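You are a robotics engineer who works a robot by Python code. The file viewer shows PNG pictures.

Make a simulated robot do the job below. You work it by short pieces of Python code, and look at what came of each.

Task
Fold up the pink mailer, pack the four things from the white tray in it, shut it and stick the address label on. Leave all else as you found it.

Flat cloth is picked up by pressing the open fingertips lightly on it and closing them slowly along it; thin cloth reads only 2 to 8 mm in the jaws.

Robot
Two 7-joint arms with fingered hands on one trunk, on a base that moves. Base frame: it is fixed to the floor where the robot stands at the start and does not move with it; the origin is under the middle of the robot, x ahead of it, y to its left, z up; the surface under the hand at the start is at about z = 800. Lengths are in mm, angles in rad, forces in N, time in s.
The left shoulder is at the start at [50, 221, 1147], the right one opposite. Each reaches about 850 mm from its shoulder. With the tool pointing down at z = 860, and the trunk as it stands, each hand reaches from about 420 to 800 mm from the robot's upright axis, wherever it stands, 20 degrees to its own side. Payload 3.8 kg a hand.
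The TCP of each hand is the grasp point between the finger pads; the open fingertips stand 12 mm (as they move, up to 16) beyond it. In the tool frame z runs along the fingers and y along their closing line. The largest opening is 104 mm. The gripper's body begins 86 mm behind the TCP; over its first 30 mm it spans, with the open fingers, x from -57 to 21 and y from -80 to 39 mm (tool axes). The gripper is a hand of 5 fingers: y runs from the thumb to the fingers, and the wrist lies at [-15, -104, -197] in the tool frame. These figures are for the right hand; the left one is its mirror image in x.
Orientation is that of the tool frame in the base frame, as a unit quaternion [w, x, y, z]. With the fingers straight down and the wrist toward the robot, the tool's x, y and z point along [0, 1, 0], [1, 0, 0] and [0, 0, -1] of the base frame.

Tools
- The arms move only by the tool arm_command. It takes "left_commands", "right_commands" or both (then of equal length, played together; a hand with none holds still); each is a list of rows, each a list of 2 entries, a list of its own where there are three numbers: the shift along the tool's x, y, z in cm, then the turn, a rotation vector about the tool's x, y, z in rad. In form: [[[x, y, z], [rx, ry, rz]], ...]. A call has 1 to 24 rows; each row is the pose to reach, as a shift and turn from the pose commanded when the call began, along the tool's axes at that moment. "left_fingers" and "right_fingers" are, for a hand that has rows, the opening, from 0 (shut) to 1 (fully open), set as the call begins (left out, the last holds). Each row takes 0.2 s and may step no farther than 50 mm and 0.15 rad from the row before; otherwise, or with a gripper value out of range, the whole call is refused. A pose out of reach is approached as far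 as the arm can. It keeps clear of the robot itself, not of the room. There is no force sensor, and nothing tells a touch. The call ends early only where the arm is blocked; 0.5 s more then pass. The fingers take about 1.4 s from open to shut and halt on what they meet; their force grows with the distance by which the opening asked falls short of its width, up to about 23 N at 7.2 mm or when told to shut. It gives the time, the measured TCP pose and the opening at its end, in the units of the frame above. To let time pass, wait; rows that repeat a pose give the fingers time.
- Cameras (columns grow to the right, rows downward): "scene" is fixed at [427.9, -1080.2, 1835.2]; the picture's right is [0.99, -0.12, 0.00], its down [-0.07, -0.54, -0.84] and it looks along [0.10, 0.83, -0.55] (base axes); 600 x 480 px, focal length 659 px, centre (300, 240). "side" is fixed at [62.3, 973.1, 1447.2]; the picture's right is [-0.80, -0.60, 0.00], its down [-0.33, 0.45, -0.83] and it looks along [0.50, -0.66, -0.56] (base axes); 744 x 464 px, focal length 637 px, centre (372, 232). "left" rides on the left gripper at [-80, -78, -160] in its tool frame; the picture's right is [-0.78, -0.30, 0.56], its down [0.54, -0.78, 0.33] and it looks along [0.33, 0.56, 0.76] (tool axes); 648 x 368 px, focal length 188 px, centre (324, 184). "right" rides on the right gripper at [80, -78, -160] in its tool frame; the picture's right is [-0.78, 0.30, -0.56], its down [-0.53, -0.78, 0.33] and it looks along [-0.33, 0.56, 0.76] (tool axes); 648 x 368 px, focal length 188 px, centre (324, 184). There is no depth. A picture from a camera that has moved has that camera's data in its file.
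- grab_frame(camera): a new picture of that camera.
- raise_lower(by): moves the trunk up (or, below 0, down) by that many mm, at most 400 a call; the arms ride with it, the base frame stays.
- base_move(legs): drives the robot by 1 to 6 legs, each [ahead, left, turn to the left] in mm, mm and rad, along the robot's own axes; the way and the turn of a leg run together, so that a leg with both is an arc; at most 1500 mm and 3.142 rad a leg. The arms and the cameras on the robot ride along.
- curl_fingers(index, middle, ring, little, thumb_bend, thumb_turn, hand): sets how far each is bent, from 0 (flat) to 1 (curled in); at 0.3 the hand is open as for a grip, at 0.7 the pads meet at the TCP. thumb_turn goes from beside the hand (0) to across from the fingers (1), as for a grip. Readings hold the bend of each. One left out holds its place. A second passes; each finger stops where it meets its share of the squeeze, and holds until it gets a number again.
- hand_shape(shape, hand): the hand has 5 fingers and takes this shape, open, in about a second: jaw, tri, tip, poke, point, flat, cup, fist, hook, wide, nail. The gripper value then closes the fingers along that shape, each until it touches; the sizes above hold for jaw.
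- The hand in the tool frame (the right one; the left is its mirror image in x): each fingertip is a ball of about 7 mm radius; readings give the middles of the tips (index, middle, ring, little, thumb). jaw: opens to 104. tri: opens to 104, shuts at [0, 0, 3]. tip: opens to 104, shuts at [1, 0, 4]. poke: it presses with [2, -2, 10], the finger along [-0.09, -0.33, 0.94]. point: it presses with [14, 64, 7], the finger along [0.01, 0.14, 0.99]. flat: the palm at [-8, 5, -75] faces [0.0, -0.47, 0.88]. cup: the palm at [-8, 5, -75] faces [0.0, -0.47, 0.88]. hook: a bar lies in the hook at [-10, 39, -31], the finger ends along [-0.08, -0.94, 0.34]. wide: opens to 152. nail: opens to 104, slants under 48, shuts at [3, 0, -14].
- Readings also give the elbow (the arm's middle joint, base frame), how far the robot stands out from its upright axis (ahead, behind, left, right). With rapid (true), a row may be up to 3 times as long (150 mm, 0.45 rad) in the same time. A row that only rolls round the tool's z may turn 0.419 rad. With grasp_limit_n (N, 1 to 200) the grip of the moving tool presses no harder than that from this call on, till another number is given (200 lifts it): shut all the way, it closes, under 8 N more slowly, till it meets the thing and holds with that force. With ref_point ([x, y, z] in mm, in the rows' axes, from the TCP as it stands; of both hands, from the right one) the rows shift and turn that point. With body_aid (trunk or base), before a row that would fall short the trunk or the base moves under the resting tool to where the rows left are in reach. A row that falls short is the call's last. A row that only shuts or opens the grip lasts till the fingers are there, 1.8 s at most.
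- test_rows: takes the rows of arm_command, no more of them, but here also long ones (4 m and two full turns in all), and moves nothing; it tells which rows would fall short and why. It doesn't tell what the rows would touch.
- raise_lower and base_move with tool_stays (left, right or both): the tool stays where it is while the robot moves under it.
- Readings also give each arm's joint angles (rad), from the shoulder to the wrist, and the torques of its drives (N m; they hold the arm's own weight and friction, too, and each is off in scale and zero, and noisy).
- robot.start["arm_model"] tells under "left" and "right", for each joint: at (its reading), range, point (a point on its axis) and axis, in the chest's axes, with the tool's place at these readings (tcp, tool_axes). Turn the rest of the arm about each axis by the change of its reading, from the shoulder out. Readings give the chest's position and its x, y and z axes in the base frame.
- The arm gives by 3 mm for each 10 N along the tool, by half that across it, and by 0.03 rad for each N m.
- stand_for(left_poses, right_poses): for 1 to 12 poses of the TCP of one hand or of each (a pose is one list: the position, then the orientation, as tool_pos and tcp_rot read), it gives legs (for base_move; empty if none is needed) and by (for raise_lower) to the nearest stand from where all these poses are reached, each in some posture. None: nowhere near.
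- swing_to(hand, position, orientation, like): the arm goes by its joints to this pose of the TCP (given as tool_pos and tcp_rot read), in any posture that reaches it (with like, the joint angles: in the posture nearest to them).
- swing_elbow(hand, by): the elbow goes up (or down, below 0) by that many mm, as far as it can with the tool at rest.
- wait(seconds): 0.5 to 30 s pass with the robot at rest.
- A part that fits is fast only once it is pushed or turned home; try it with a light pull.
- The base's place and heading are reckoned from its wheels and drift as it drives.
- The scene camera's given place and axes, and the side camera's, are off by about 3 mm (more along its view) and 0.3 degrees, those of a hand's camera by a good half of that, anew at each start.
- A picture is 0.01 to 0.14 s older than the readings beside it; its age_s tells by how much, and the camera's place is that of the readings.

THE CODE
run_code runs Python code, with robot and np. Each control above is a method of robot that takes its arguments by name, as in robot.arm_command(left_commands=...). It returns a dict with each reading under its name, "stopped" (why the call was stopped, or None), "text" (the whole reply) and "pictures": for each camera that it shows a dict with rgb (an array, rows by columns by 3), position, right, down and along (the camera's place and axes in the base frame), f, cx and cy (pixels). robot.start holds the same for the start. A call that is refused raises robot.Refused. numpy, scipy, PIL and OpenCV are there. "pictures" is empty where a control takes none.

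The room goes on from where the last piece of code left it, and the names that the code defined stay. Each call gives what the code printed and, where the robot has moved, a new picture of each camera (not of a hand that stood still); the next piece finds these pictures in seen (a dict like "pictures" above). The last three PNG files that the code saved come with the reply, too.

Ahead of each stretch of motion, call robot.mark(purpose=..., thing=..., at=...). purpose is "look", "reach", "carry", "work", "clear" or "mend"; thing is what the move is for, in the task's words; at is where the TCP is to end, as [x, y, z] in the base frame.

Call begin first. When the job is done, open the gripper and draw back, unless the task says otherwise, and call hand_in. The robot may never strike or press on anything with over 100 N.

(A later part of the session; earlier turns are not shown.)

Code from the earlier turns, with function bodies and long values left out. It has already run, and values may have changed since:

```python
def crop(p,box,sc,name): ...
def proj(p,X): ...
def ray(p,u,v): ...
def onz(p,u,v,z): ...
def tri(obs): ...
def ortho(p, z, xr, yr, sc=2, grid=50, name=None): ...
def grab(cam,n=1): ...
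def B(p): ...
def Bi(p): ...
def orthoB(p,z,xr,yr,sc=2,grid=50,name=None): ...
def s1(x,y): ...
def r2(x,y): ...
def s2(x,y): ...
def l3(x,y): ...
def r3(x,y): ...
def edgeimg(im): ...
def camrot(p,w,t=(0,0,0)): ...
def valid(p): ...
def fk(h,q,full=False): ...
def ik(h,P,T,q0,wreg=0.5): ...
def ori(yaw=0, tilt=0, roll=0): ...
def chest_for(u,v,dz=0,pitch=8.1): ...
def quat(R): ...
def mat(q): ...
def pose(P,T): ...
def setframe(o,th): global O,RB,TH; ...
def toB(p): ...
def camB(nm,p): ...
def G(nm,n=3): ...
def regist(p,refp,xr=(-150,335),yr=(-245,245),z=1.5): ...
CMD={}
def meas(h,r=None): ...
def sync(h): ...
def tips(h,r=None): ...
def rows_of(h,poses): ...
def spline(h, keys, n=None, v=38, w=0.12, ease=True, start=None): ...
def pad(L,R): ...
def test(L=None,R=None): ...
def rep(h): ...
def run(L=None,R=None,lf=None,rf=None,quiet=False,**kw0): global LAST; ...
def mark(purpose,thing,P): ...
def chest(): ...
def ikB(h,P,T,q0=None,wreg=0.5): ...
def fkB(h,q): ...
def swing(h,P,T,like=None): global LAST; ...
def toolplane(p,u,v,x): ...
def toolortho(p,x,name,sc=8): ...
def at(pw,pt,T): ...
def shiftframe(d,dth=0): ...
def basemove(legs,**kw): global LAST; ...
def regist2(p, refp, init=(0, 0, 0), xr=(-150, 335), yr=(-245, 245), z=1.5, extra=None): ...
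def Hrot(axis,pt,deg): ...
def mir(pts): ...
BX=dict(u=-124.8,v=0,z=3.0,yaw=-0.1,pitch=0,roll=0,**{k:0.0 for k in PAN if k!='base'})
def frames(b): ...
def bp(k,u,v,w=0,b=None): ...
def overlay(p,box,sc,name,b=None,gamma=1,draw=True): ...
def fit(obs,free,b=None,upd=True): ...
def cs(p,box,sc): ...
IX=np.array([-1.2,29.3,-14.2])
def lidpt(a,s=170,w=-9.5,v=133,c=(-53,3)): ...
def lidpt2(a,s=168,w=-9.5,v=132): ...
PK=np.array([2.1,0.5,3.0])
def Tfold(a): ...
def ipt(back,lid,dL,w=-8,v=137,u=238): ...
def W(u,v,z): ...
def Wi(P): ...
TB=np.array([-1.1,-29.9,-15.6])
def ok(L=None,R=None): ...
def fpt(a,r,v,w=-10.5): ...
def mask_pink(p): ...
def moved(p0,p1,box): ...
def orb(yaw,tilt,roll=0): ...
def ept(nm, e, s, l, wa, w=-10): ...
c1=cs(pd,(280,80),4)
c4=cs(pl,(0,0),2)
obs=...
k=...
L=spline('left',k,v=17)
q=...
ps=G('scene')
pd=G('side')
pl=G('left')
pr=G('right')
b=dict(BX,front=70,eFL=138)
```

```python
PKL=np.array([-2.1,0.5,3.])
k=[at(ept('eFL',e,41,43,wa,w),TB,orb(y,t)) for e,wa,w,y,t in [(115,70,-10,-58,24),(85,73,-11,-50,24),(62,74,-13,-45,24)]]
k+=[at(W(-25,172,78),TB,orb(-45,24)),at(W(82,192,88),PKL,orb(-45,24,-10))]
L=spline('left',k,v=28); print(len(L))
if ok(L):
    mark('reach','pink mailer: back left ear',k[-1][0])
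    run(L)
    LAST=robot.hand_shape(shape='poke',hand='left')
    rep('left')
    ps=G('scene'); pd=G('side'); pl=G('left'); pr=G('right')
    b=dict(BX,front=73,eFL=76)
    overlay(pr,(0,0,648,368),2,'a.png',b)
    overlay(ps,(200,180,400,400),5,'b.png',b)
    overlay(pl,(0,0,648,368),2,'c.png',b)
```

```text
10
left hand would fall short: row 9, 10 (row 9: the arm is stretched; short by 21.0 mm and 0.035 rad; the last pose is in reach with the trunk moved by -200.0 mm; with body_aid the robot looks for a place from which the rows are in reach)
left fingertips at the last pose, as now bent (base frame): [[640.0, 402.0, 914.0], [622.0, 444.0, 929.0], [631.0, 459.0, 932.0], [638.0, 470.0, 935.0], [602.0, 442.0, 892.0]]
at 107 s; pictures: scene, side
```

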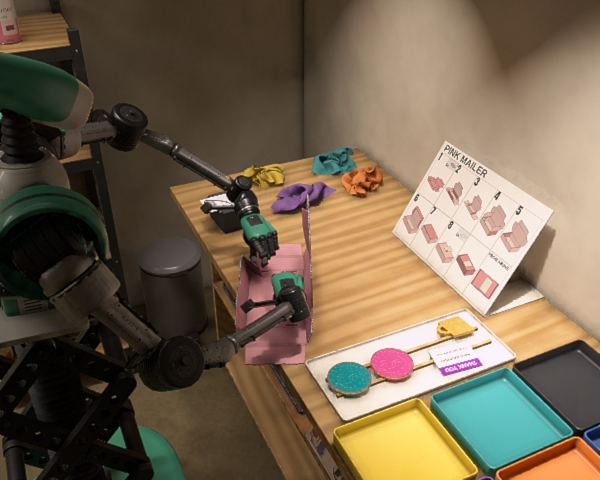

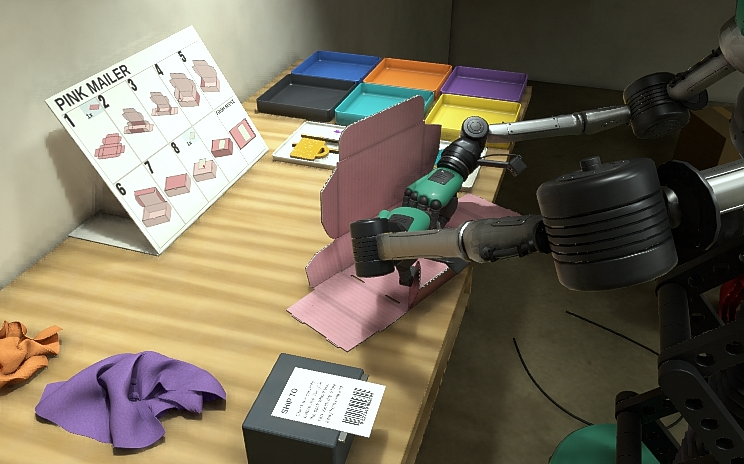

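```python
k=[at(ept('eFL',e,41,43,wa,w),TB,orb(y,t)) for e,wa,w,y,t in [(115,70,-10,-56,24),(85,73,-11,-44,24),(62,74,-13,-34,24)]]
k+=[at(W(-25,172,78),TB,orb(-24,24,-6)),at(W(76,190,86),PKL,orb(-12,24,-16))]
L=spline('left',k,v=28); print(len(L))
k2=[at(W(104,180,70),PKL,orb(-12,24,-18)),at(ept('eBL',0,37,51,71,-16),PKL,orb(-12,24,-18))]
L2=spline('left',k2,v=18,start=L[-1])
if ok(L+L2):
    mark('reach','pink mailer: back left ear',k2[-1][0])
    run(L)
    LAST=robot.hand_shape(shape='poke',hand='left')
    rep('left')
    ps=G('scene'); pd=G('side'); pl=G('left'); pr=G('right')
    b=dict(BX,front=73,eFL=76)
    overlay(pr,(0,0,648,368),2,'a.png',b)
    overlay(ps,(200,180,400,400),5,'b.png',b)
    overlay(pl,(0,0,648,368),2,'c.png',b)
```

```text
11
EXTRA ["left joints allow a turn about the tool's z of: [0.524, -2.269]"]
left P [ 62.8 142.7  87. ] err [-0.9  0.5 -0.9] rot [-0.005  0.005 -0.005] w 44.4 elbow [-328.  366.  368.]
   q [1.48, 0.611, -1.995, 0.997, 0.127, 0.365, 1.749] tau [19.4, 0.39, 4.8, -1.55, 0.29, 0.17, 0.07]
   tips tool [[-0.7, 29.4, -14.2], [9.6, -4.0, -46.6], [24.4, -6.1, -55.4], [35.9, -8.7, -60.7], [-1.3, -29.5, -14.6]]
   index [ 83.6 135.5 111.1] thumb [ 35.6 161.2  88.7]
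left P [ 62.9 142.9  87.3] err [-0.8  0.8 -0.6] rot [-0.003  0.001 -0.006] w 0.1 elbow [-328.  366.  368.]
   q [1.48, 0.613, -1.995, 1.0, 0.127, 0.361, 1.745] tau [18.59, 0.39, 4.54, -1.67, 0.22, 0.17, 0.1]
   tips tool [[-1.9, 4.4, 4.6], [9.0, -3.9, -41.0], [25.0, -6.7, -50.3], [38.8, -8.9, -56.0], [-9.8, 0.5, -39.5]]
   index [ 66.2 137.5  85.5] thumb [ 50.6 152.7 124.9]
at 112 s; pictures: scene, left, side, a.png, b.png, c.png
```

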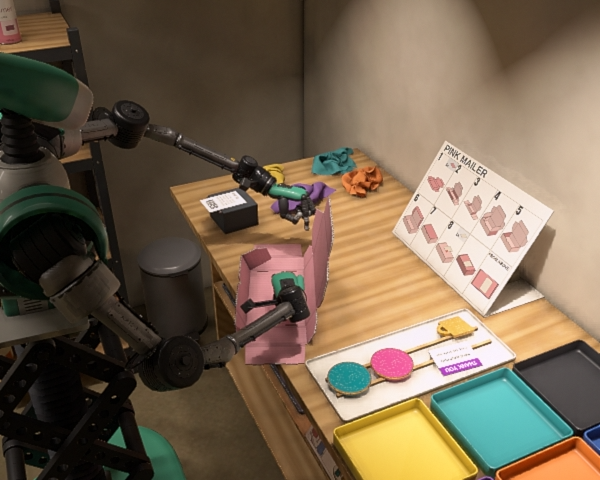

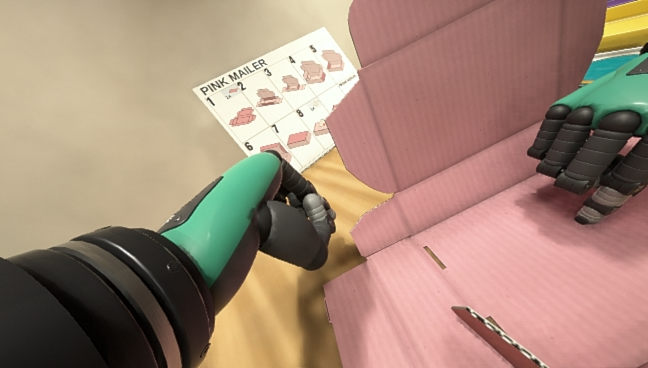

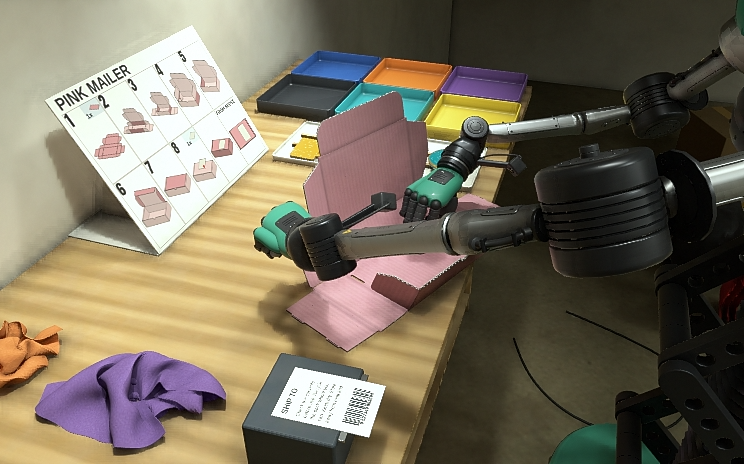

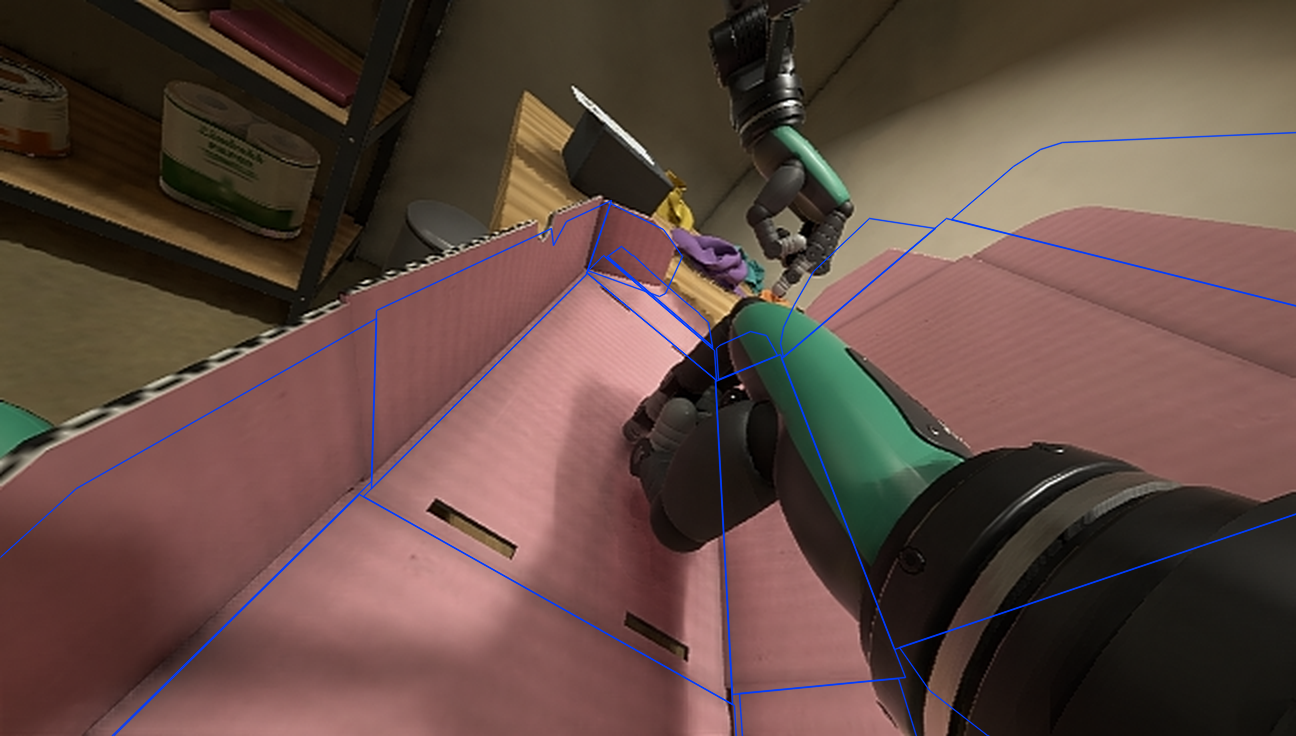

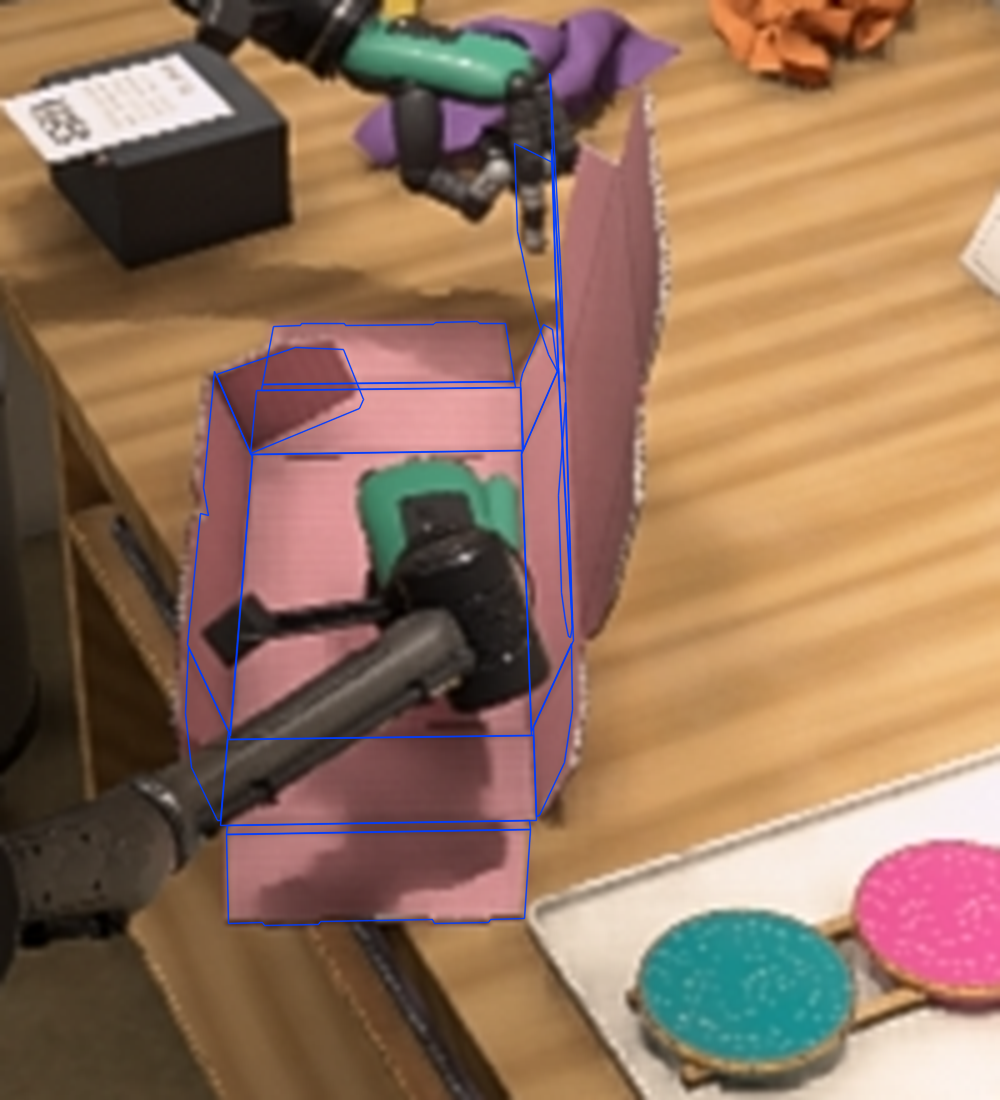

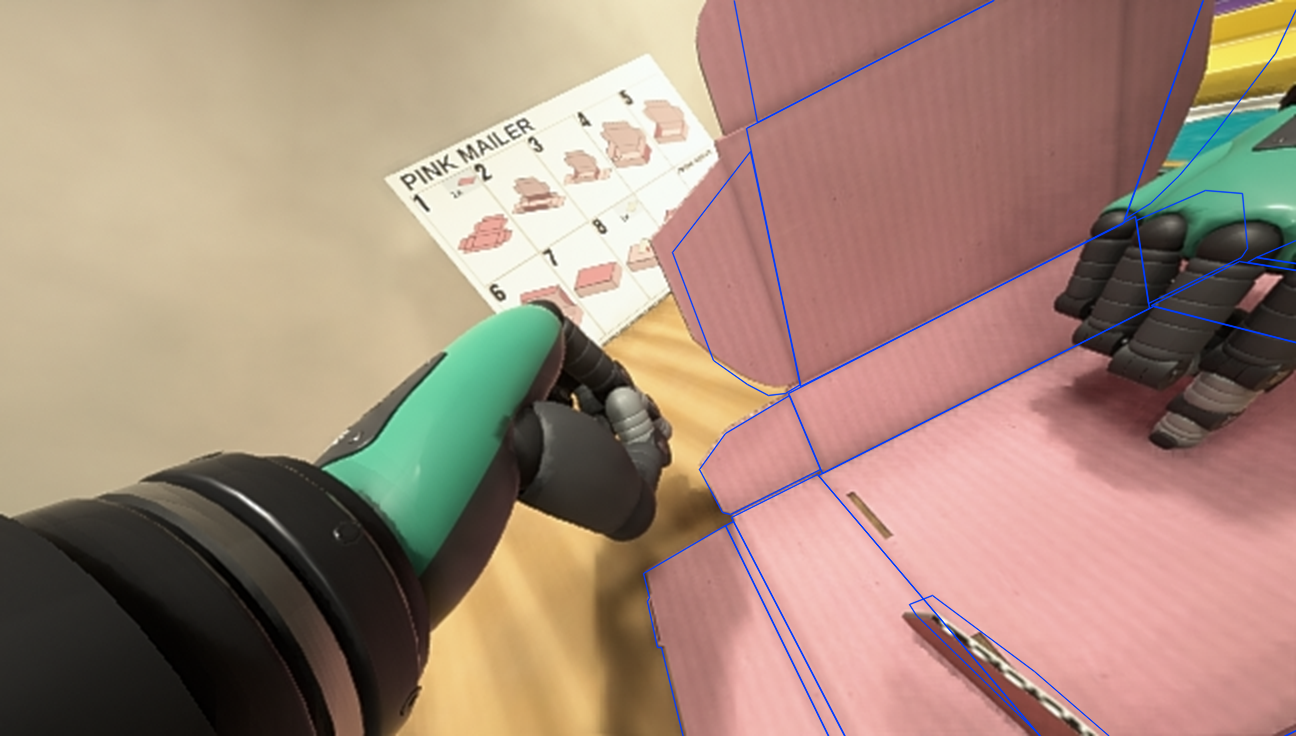

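```python
pl=G('left'); ps=G('scene'); pd=G('side')
overlay(pd,(280,80,530,380),4,'a.png',draw=False)
c2=cs(ps,(200,180),5); c4=cs(pl,(0,0),2); c3=cs(pr,(0,0),2)
obs=[c2(582,148,'dL',247,155),c2(615,165,'lid',270,105),c2(590,638,'back',131,-108),c2(208,372,'front',-131,113),c2(338,341,'eFL',-113,180),c2(360,395,'eFL',-79,180),c2(228,922,'iR',-66,-240),c2(525,917,'iR',66,-240),
 c4(650,240,'dL',247,155),c4(715,137,'lid',270,105),c4(700,468,'eBL',113,180),c4(722,432,'eBL',126,157),c4(648,573,'iL',66,240),c4(903,614,'eFL',-79,180),c4(820,472,'base',72,116),c4(795,388,'back',131,108),
 c3(893,248,'dL',247,155),c3(973,257,'lid',270,105),c3(343,299,'front',-131,-113),c3(603,197,'front',-131,113)]
b=fit(obs,['u','v','yaw','back','lid','dL','front','eFL'],dict(BX,front=69,eFL=74,back=64,lid=13,dR=-2))
overlay(ps,(200,180,400,400),5,'b.png'); overlay(pl,(0,0,648,368),2,'c.png')
print(LAST['time_s'])
```

```text
{'u': -82.7, 'v': -5.7, 'yaw': -23.7, 'back': 65.4, 'lid': 14.6, 'dL': 15.5, 'front': 67.8, 'eFL': 71.0} res [-0.5, -1.1, 0.5, -1.8, -1.7, -0.0, -0.7, 0.6, -1.6, -0.4, -0.8, -1.6, -0.4, 0.4, -0.6, 0.6, -0.2, -1.5, 1.1, 1.5, -0.1, -1.6, 1.2, -1.2, -1.5, -0.7, 1.7, 0.7, -0.3, 1.0, -0.7, -1.1, 0.9, 0.1, -1.5, 0.1, 0.9, 0.3, 0.2, 0.2]
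111.8
at 112 s; pictures: a.png, b.png, c.png
```

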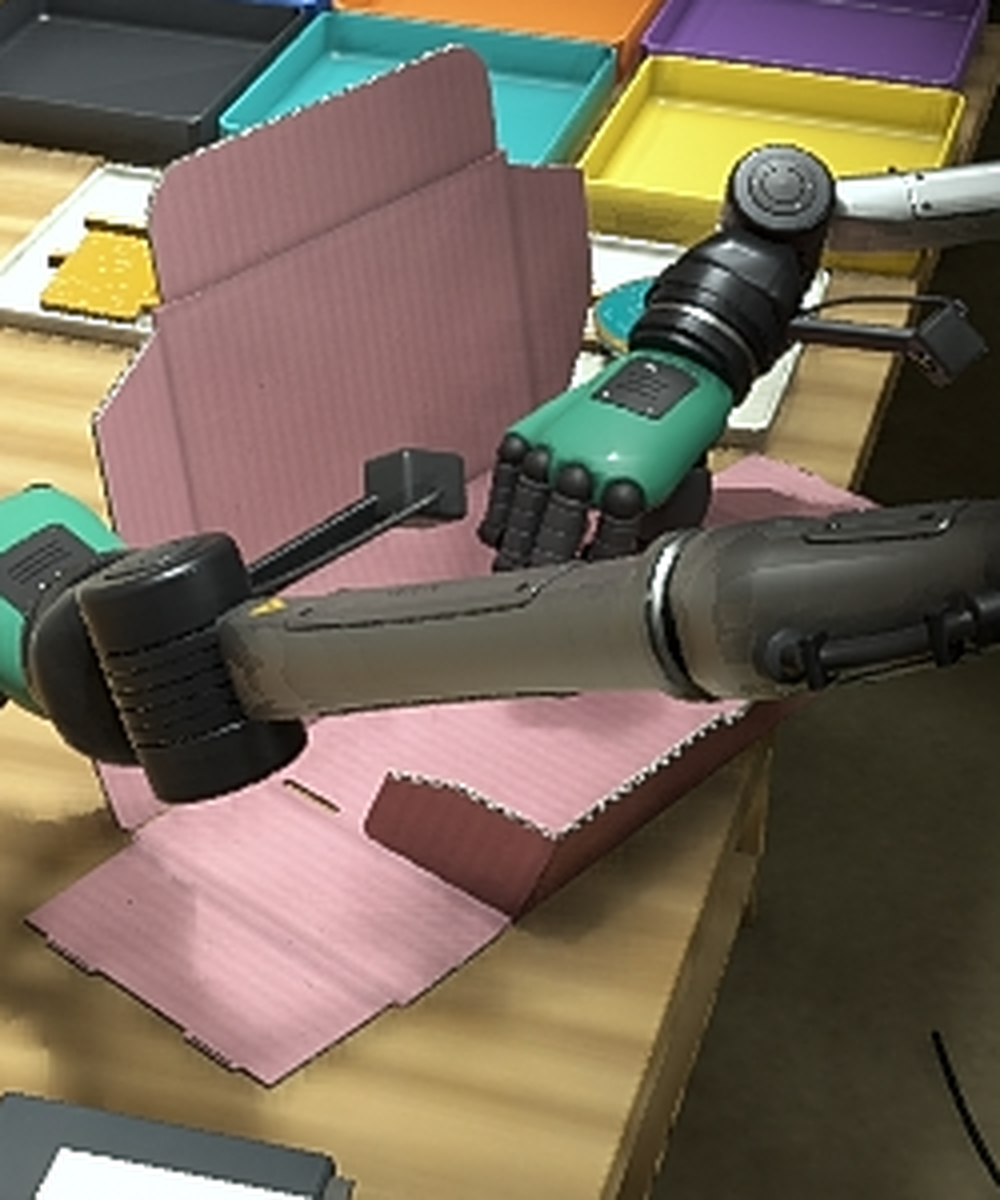

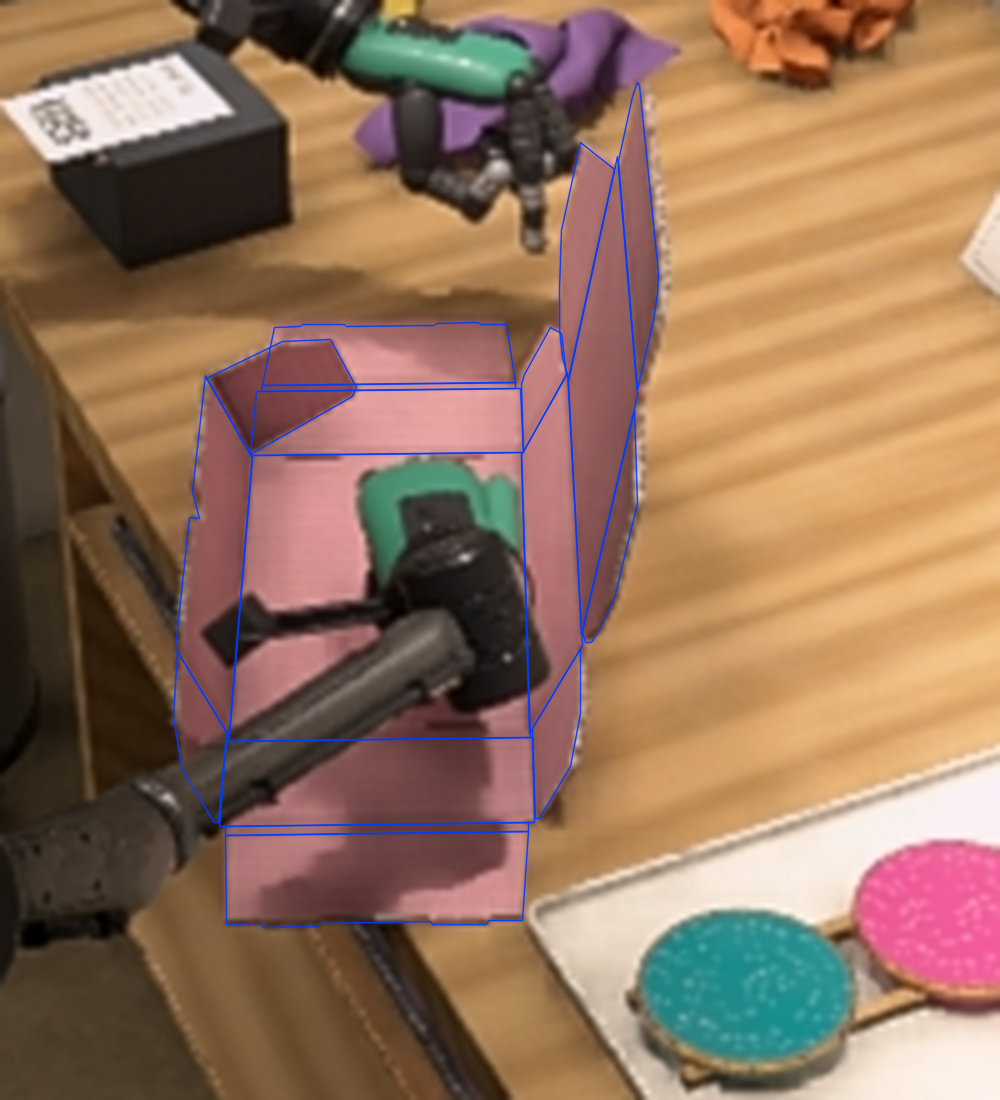

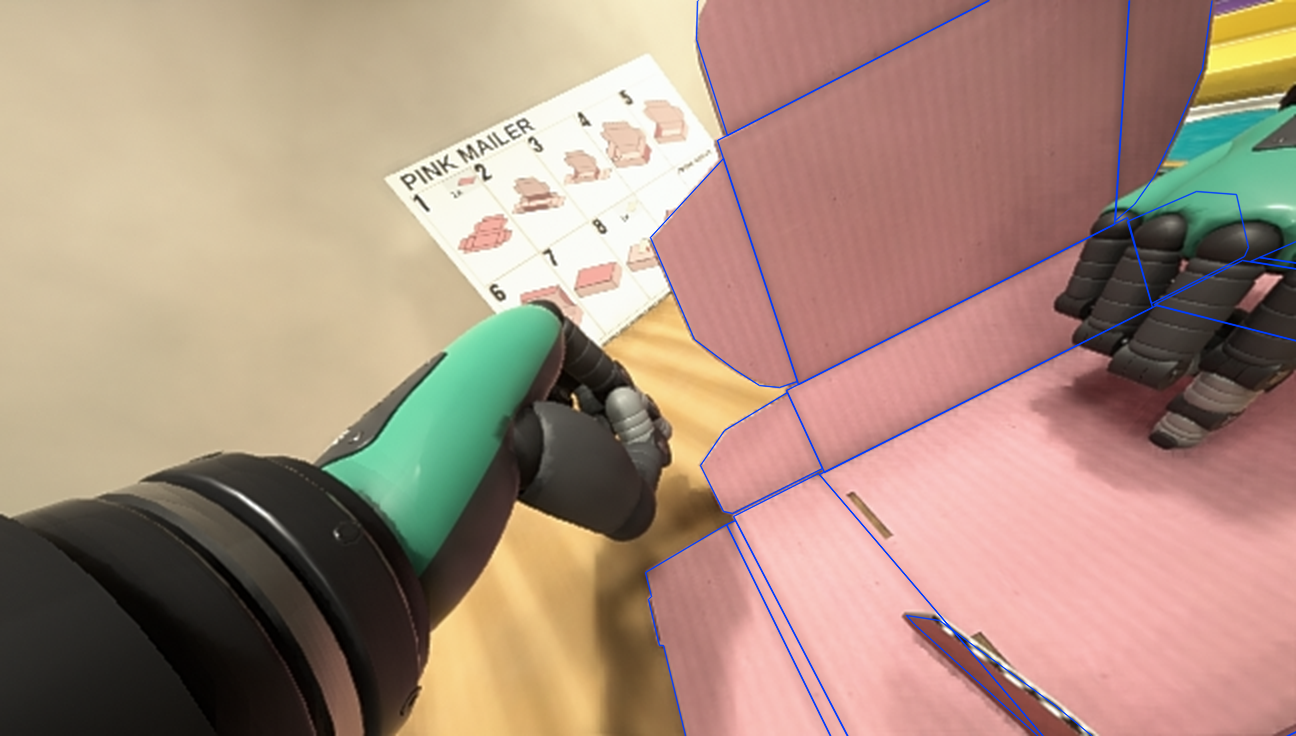

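```python
PKL=np.array([-2,2,3.8])
k2=[at(W(104,181,68),PKL,orb(-12,24,-18)),at(ept('eBL',0,37,51,65,-16),PKL,orb(-12,24,-18))]
L2=spline('left',k2,v=18)
k=[at(ept('eBL',e,37,l,wa),PKL,orb(y,24,r)) for e,l,wa,y,r in [(0,51,70,-12,-18),(25,51,77,-12,-18),(50,50,76,-12,-16),(75,49,73,-11,-13),(100,48,69,-9,-10),(122,48,66,-7,-8),(143,48,64,-5,-6)]]
L=L2+spline('left',k,v=19,start=L2[-1]); print(len(L))
if ok(L):
    mark('work','pink mailer: fold the back left ear in',k[-1][0])
    run(L)
    ps=G('scene'); pd=G('side'); pl=G('left'); pr=G('right')
    b=dict(BX,back=66,eBL=138)
    overlay(pd,(280,80,530,380),4,'a.png',b)
    overlay(ps,(200,180,400,400),5,'b.png',b)
    overlay(pl,(0,0,648,368),2,'c.png',b)
```

```text
15
EXTRA ["left joints allow a turn about the tool's z of: [1.745, -2.793]"]
left P [-2.6 49.2 57.1] err [-0.8 -0.5  2.2] rot [-0.007  0.    -0.005] w 0.1 elbow [-349.  374.  331.]
   q [1.285, 0.663, -1.756, 1.485, 0.07, -0.311, 1.511] tau [15.63, 0.05, 5.68, 1.26, -0.7, 0.34, 0.2]
   tips tool [[-3.0, -1.4, 2.9], [8.6, -3.1, -46.7], [25.0, -8.1, -55.3], [36.9, -7.8, -61.9], [-6.1, -2.9, -41.8]]
   index [-4.3 46.3 54.2] thumb [-20.8  57.1  94.5]
at 116 s; pictures: scene, left, side, a.png, b.png, c.png
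```

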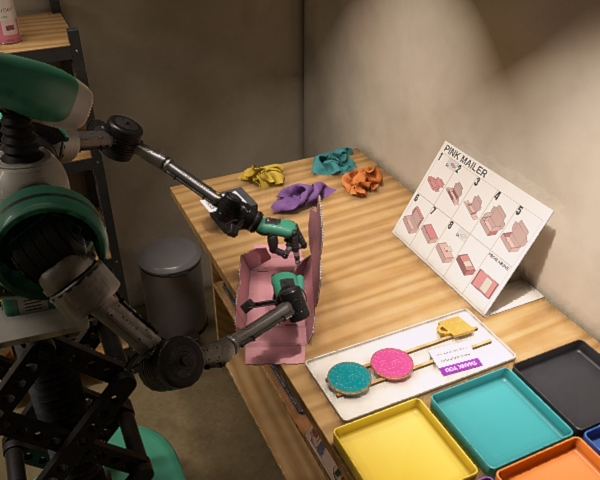

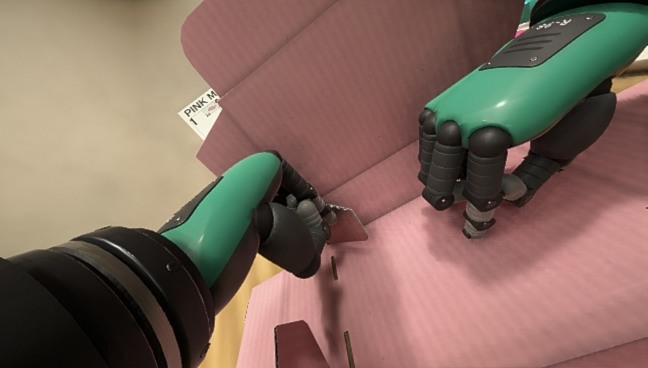

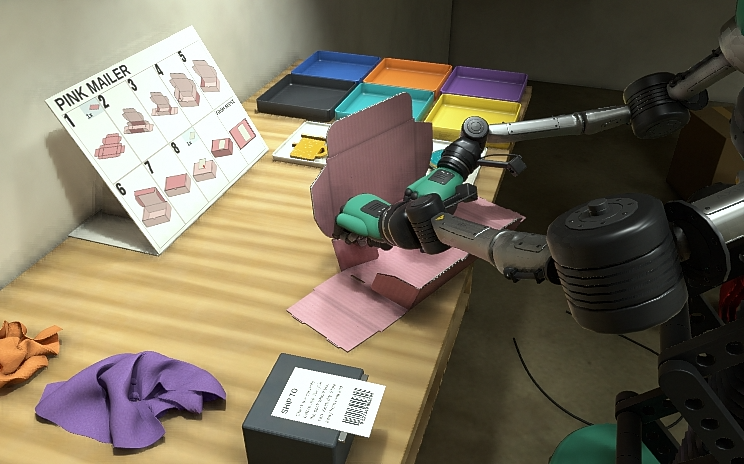

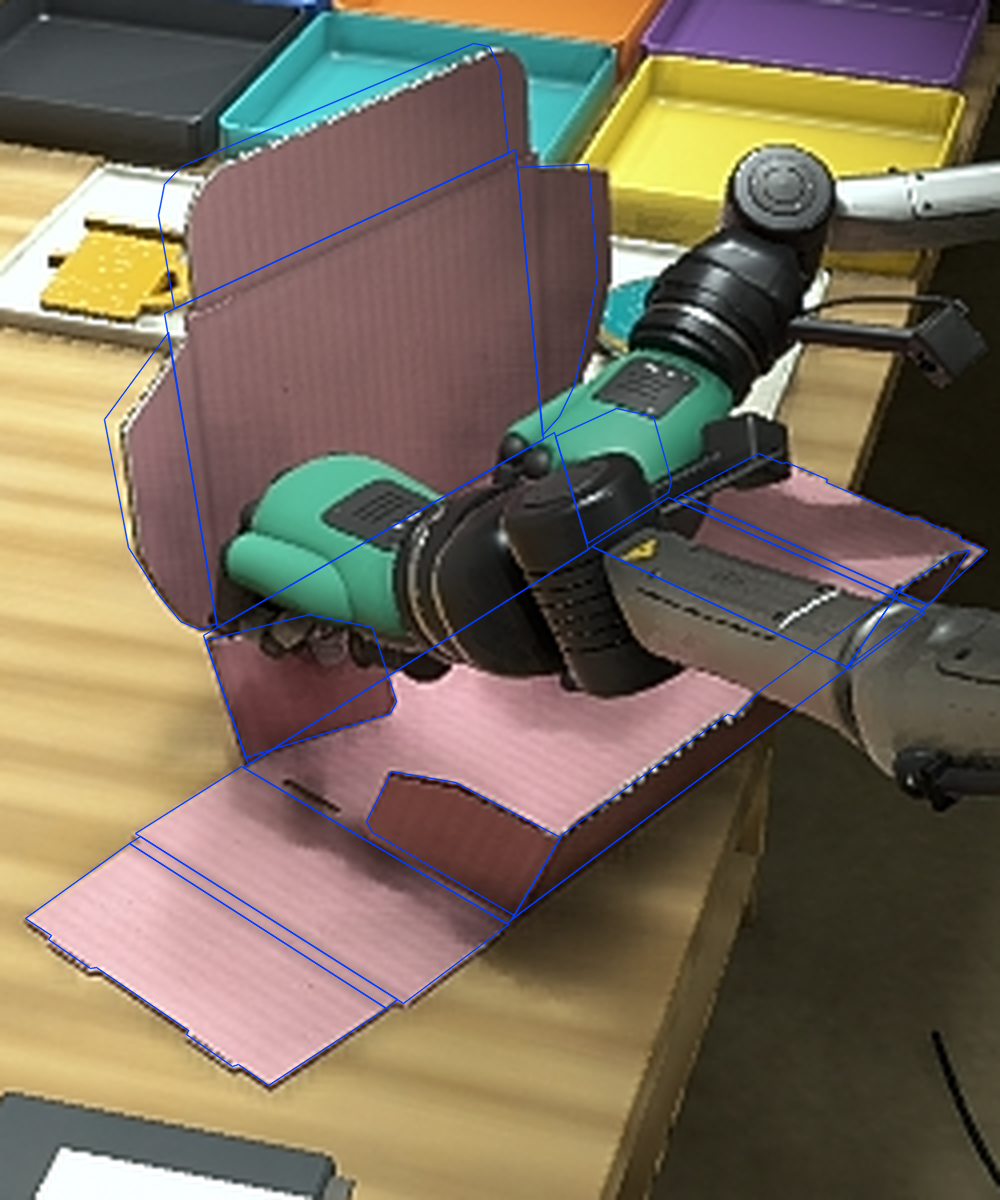

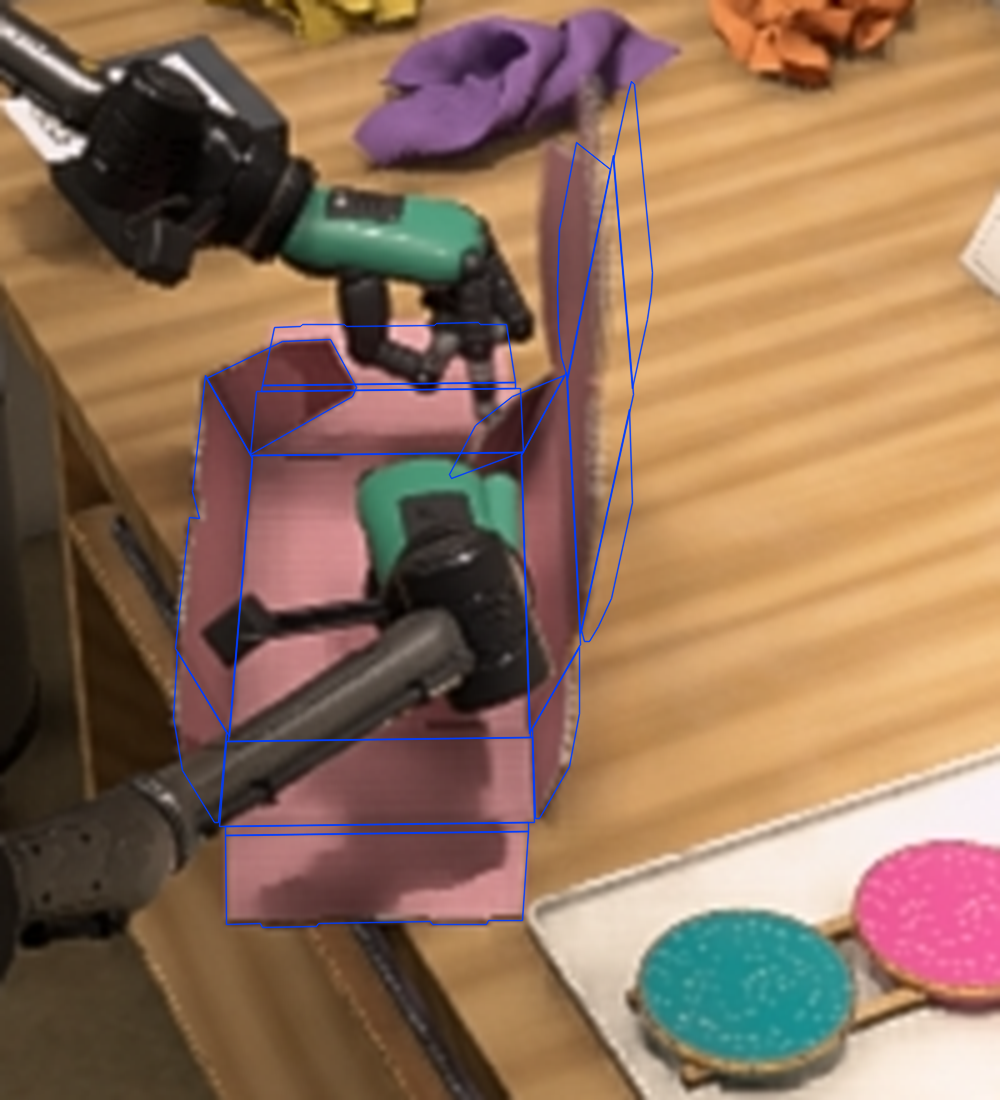

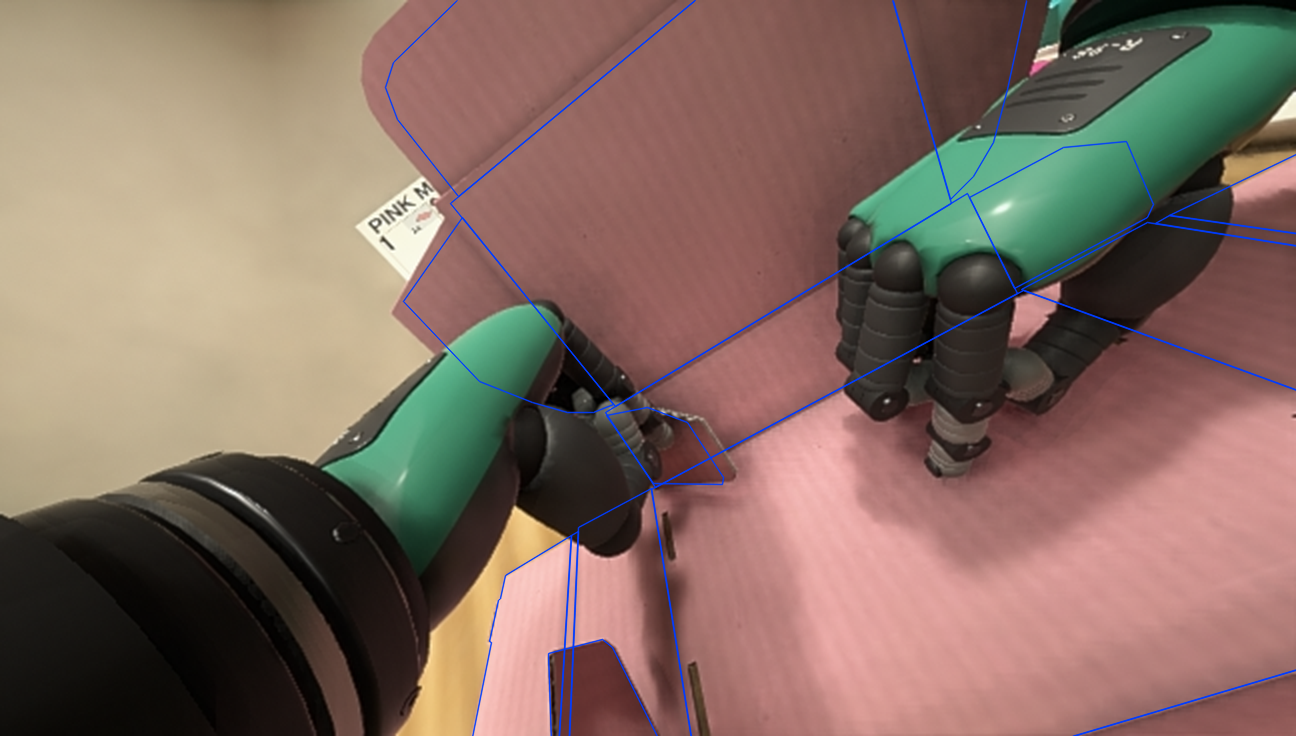

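```python
BX.update(back=70,lid=19,eBL=72)
PKL=np.array([-2.1,0.5,3.])
kL=[at(ept('eBL',e,37,48,wa,w),PKL,orb(y,24,r)) for e,wa,w,y,r in [(115,67,-10,-12,-6),(85,70,-11,-24,-6),(62,70,-13,-36,-5)]]
kL+=[at(W(32,146,82),PKL,orb(-50,22,-2)),at(W(16,90,80),PKL,orb(-72,20)),at(W(10,35,40),PKL,orb(-84,20)),at(W(10,15,13),PKL,orb(-86,22))]
L=spline('left',kL,v=30); L+=spline('left',[at(W(10,15,2.5),PKL,orb(-86,22))],n=2,ease=False,start=L[-1])
P0,T0=meas('right')
kR=[(P0+[0,0,25],T0),at(W(-20,-75,80),PK,orb(70,22)),at(W(-85,-135,85),PK,orb(35,22)),at(W(-110,-160,55),PK,orb(14,22)),at(ept('eFR',0,37,49,68,-17),PK,orb(12,22))]
R=[CMD['right']]*4+spline('right',kR,n=len(L)-4,v=30)
print(len(L),len(R))
for (P,T),(P2,T2) in zip(L,R): print(np.round(Wi(P)),np.round(Wi(P2)))
if ok(L,R):
    mark('reach','pink mailer: front right ear',kR[-1][0])
    run(L,R)
    ps=G('scene'); pd=G('side'); pl=G('left'); pr=G('right')
    overlay(pr,(0,0,648,368),2,'a.png')
    overlay(ps,(200,180,400,400),5,'b.png')
    overlay(pl,(0,0,648,368),2,'c.png')
```

```text
17 18
[46. 94. 57.] [  7. -28.   4.]
[ 39. 112.  58.] [  7. -28.   4.]
[ 39. 127.  57.] [  7. -28.   4.]
[ 44. 139.  55.] [  7. -28.   4.]
[ 51. 149.  53.] [  6. -29.  23.]
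[ 46. 151.  63.] [  5. -32.  46.]
[ 36. 150.  82.] [ -0. -44.  63.]
[ 28. 144.  84.] [ -8. -61.  76.]
[ 23. 127.  84.] [-18. -76.  82.]
[ 20. 106.  83.] [-30. -89.  84.]
[16. 85. 81.] [ -45. -103.   86.]
[14. 61. 65.] [ -61. -117.   87.]
[12. 38. 44.] [ -77. -130.   87.]
[12. 23. 26.] [ -89. -141.   87.]
[12. 17. 16.] [-102. -151.   79.]
[12. 17. 10.] [-111. -160.   65.]
[12. 17.  5.] [-108. -164.   48.]
left hand would fall short: row 13, 14, 15, 16, 17, 18 (row 13: the arm is stretched; short by 16.0 mm and 0.052 rad; the last pose is in reach with the trunk moved by -150.0 mm; with body_aid the robot looks for a place from which the rows are in reach)
left fingertips at the last pose, as now bent (base frame): [[533.0, 243.0, 803.0], [545.0, 265.0, 848.0], [561.0, 271.0, 854.0], [573.0, 275.0, 860.0], [530.0, 264.0, 842.0]]
right fingertips at the last pose, as now bent (base frame): [[406.0, 78.0, 833.0], [383.0, 65.0, 878.0], [378.0, 48.0, 884.0], [375.0, 36.0, 888.0], [384.0, 80.0, 872.0]]
at 116 s; pictures: scene, side
```

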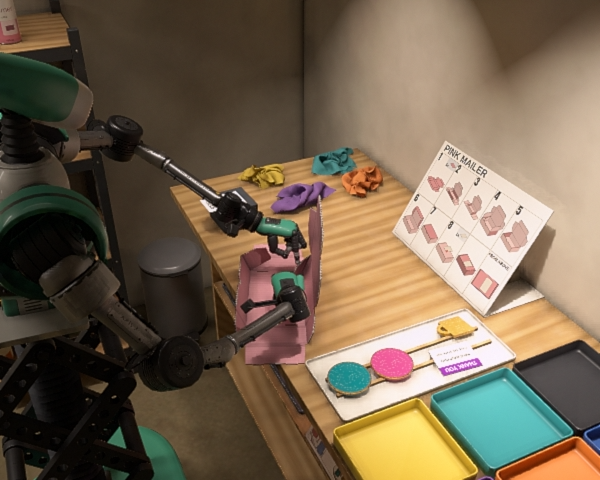

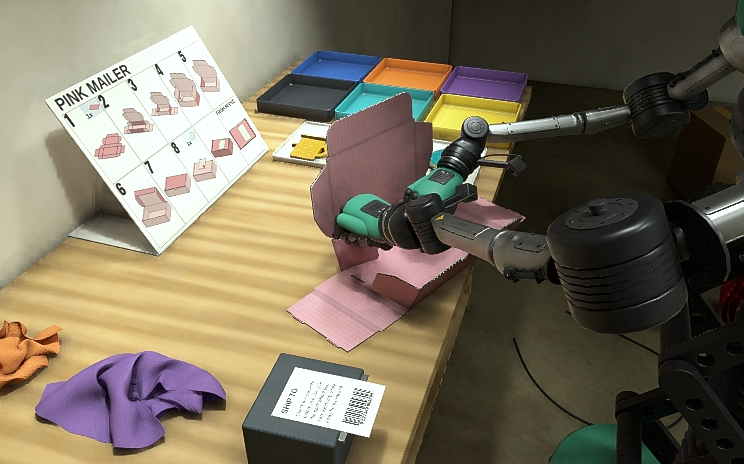

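```python
kL=[at(ept('eBL',e,37,48,wa,w),PKL,orb(y,24,r)) for e,wa,w,y,r in [(115,67,-10,-10,-6),(85,70,-11,-18,-6),(62,70,-13,-26,-5)]]
TLh=orb(-55,20)
kL+=[at(W(34,146,80),PKL,orb(-34,22,-2)),at(W(20,92,78),PKL,orb(-46,20)),at(W(15,35,40),PKL,orb(-53,20)),at(W(15,15,13),PKL,TLh)]
L=spline('left',kL,v=30); L+=spline('left',[at(W(15,15,2.5),PKL,TLh)],n=2,ease=False,start=L[-1])
R=[CMD['right']]*3+spline('right',kR,n=len(L)-3,v=30)
print(len(L),len(R))
if ok(L,R):
    mark('reach','pink mailer: front right ear',kR[-1][0])
    run(L,R)
    ps=G('scene'); pd=G('side'); pl=G('left'); pr=G('right')
    overlay(pr,(0,0,648,368),2,'a.png')
    overlay(ps,(200,180,400,400),5,'b.png')
    overlay(pl,(0,0,648,368),2,'c.png')
```

```text
14 17
EXTRA ["left joints allow a turn about the tool's z of: [0.524, -3.316]", "right joints allow a turn about the tool's z of: [0.175, -5.585]"]
left P [-62.6   4.1  11.5] err [-1.4  0.2  6.4] rot [-0.008  0.     0.001] w 0.1 elbow [-312.  312.  343.]
   q [1.401, 0.414, -2.047, 1.051, -0.054, 0.592, 1.314] tau [11.09, -0.67, 1.44, -0.72, -1.13, -0.36, -0.17]
   tips tool [[-1.8, 0.2, 3.2], [8.6, -3.1, -46.7], [25.0, -8.1, -55.3], [36.9, -7.8, -61.9], [-6.1, -2.9, -41.8]]
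   index [-64.2   2.4   8.6] thumb [-72.   19.9  49.7]
right P [-244.8 -114.5   34.7] err [-2.   0.5  1.2] rot [-0.    -0.005 -0.002] w 0.0 elbow [-694. -269.  157.]
   q [-0.429, 0.208, -0.532, 2.255, -0.862, -1.0, 0.935] tau [2.23, -0.77, -0.52, 7.59, -0.45, 0.53, 0.16]
   tips tool [[2.5, -0.5, 3.2], [-9.2, -3.7, -47.3], [-25.1, -7.5, -56.3], [-37.6, -8.5, -60.9], [5.3, -3.1, -40.7]]
   index [-243.5 -112.2   31.6] thumb [-261.6 -105.6   71.2]
at 120 s; pictures: scene, right, left, side, a.png, b.png, c.png
```

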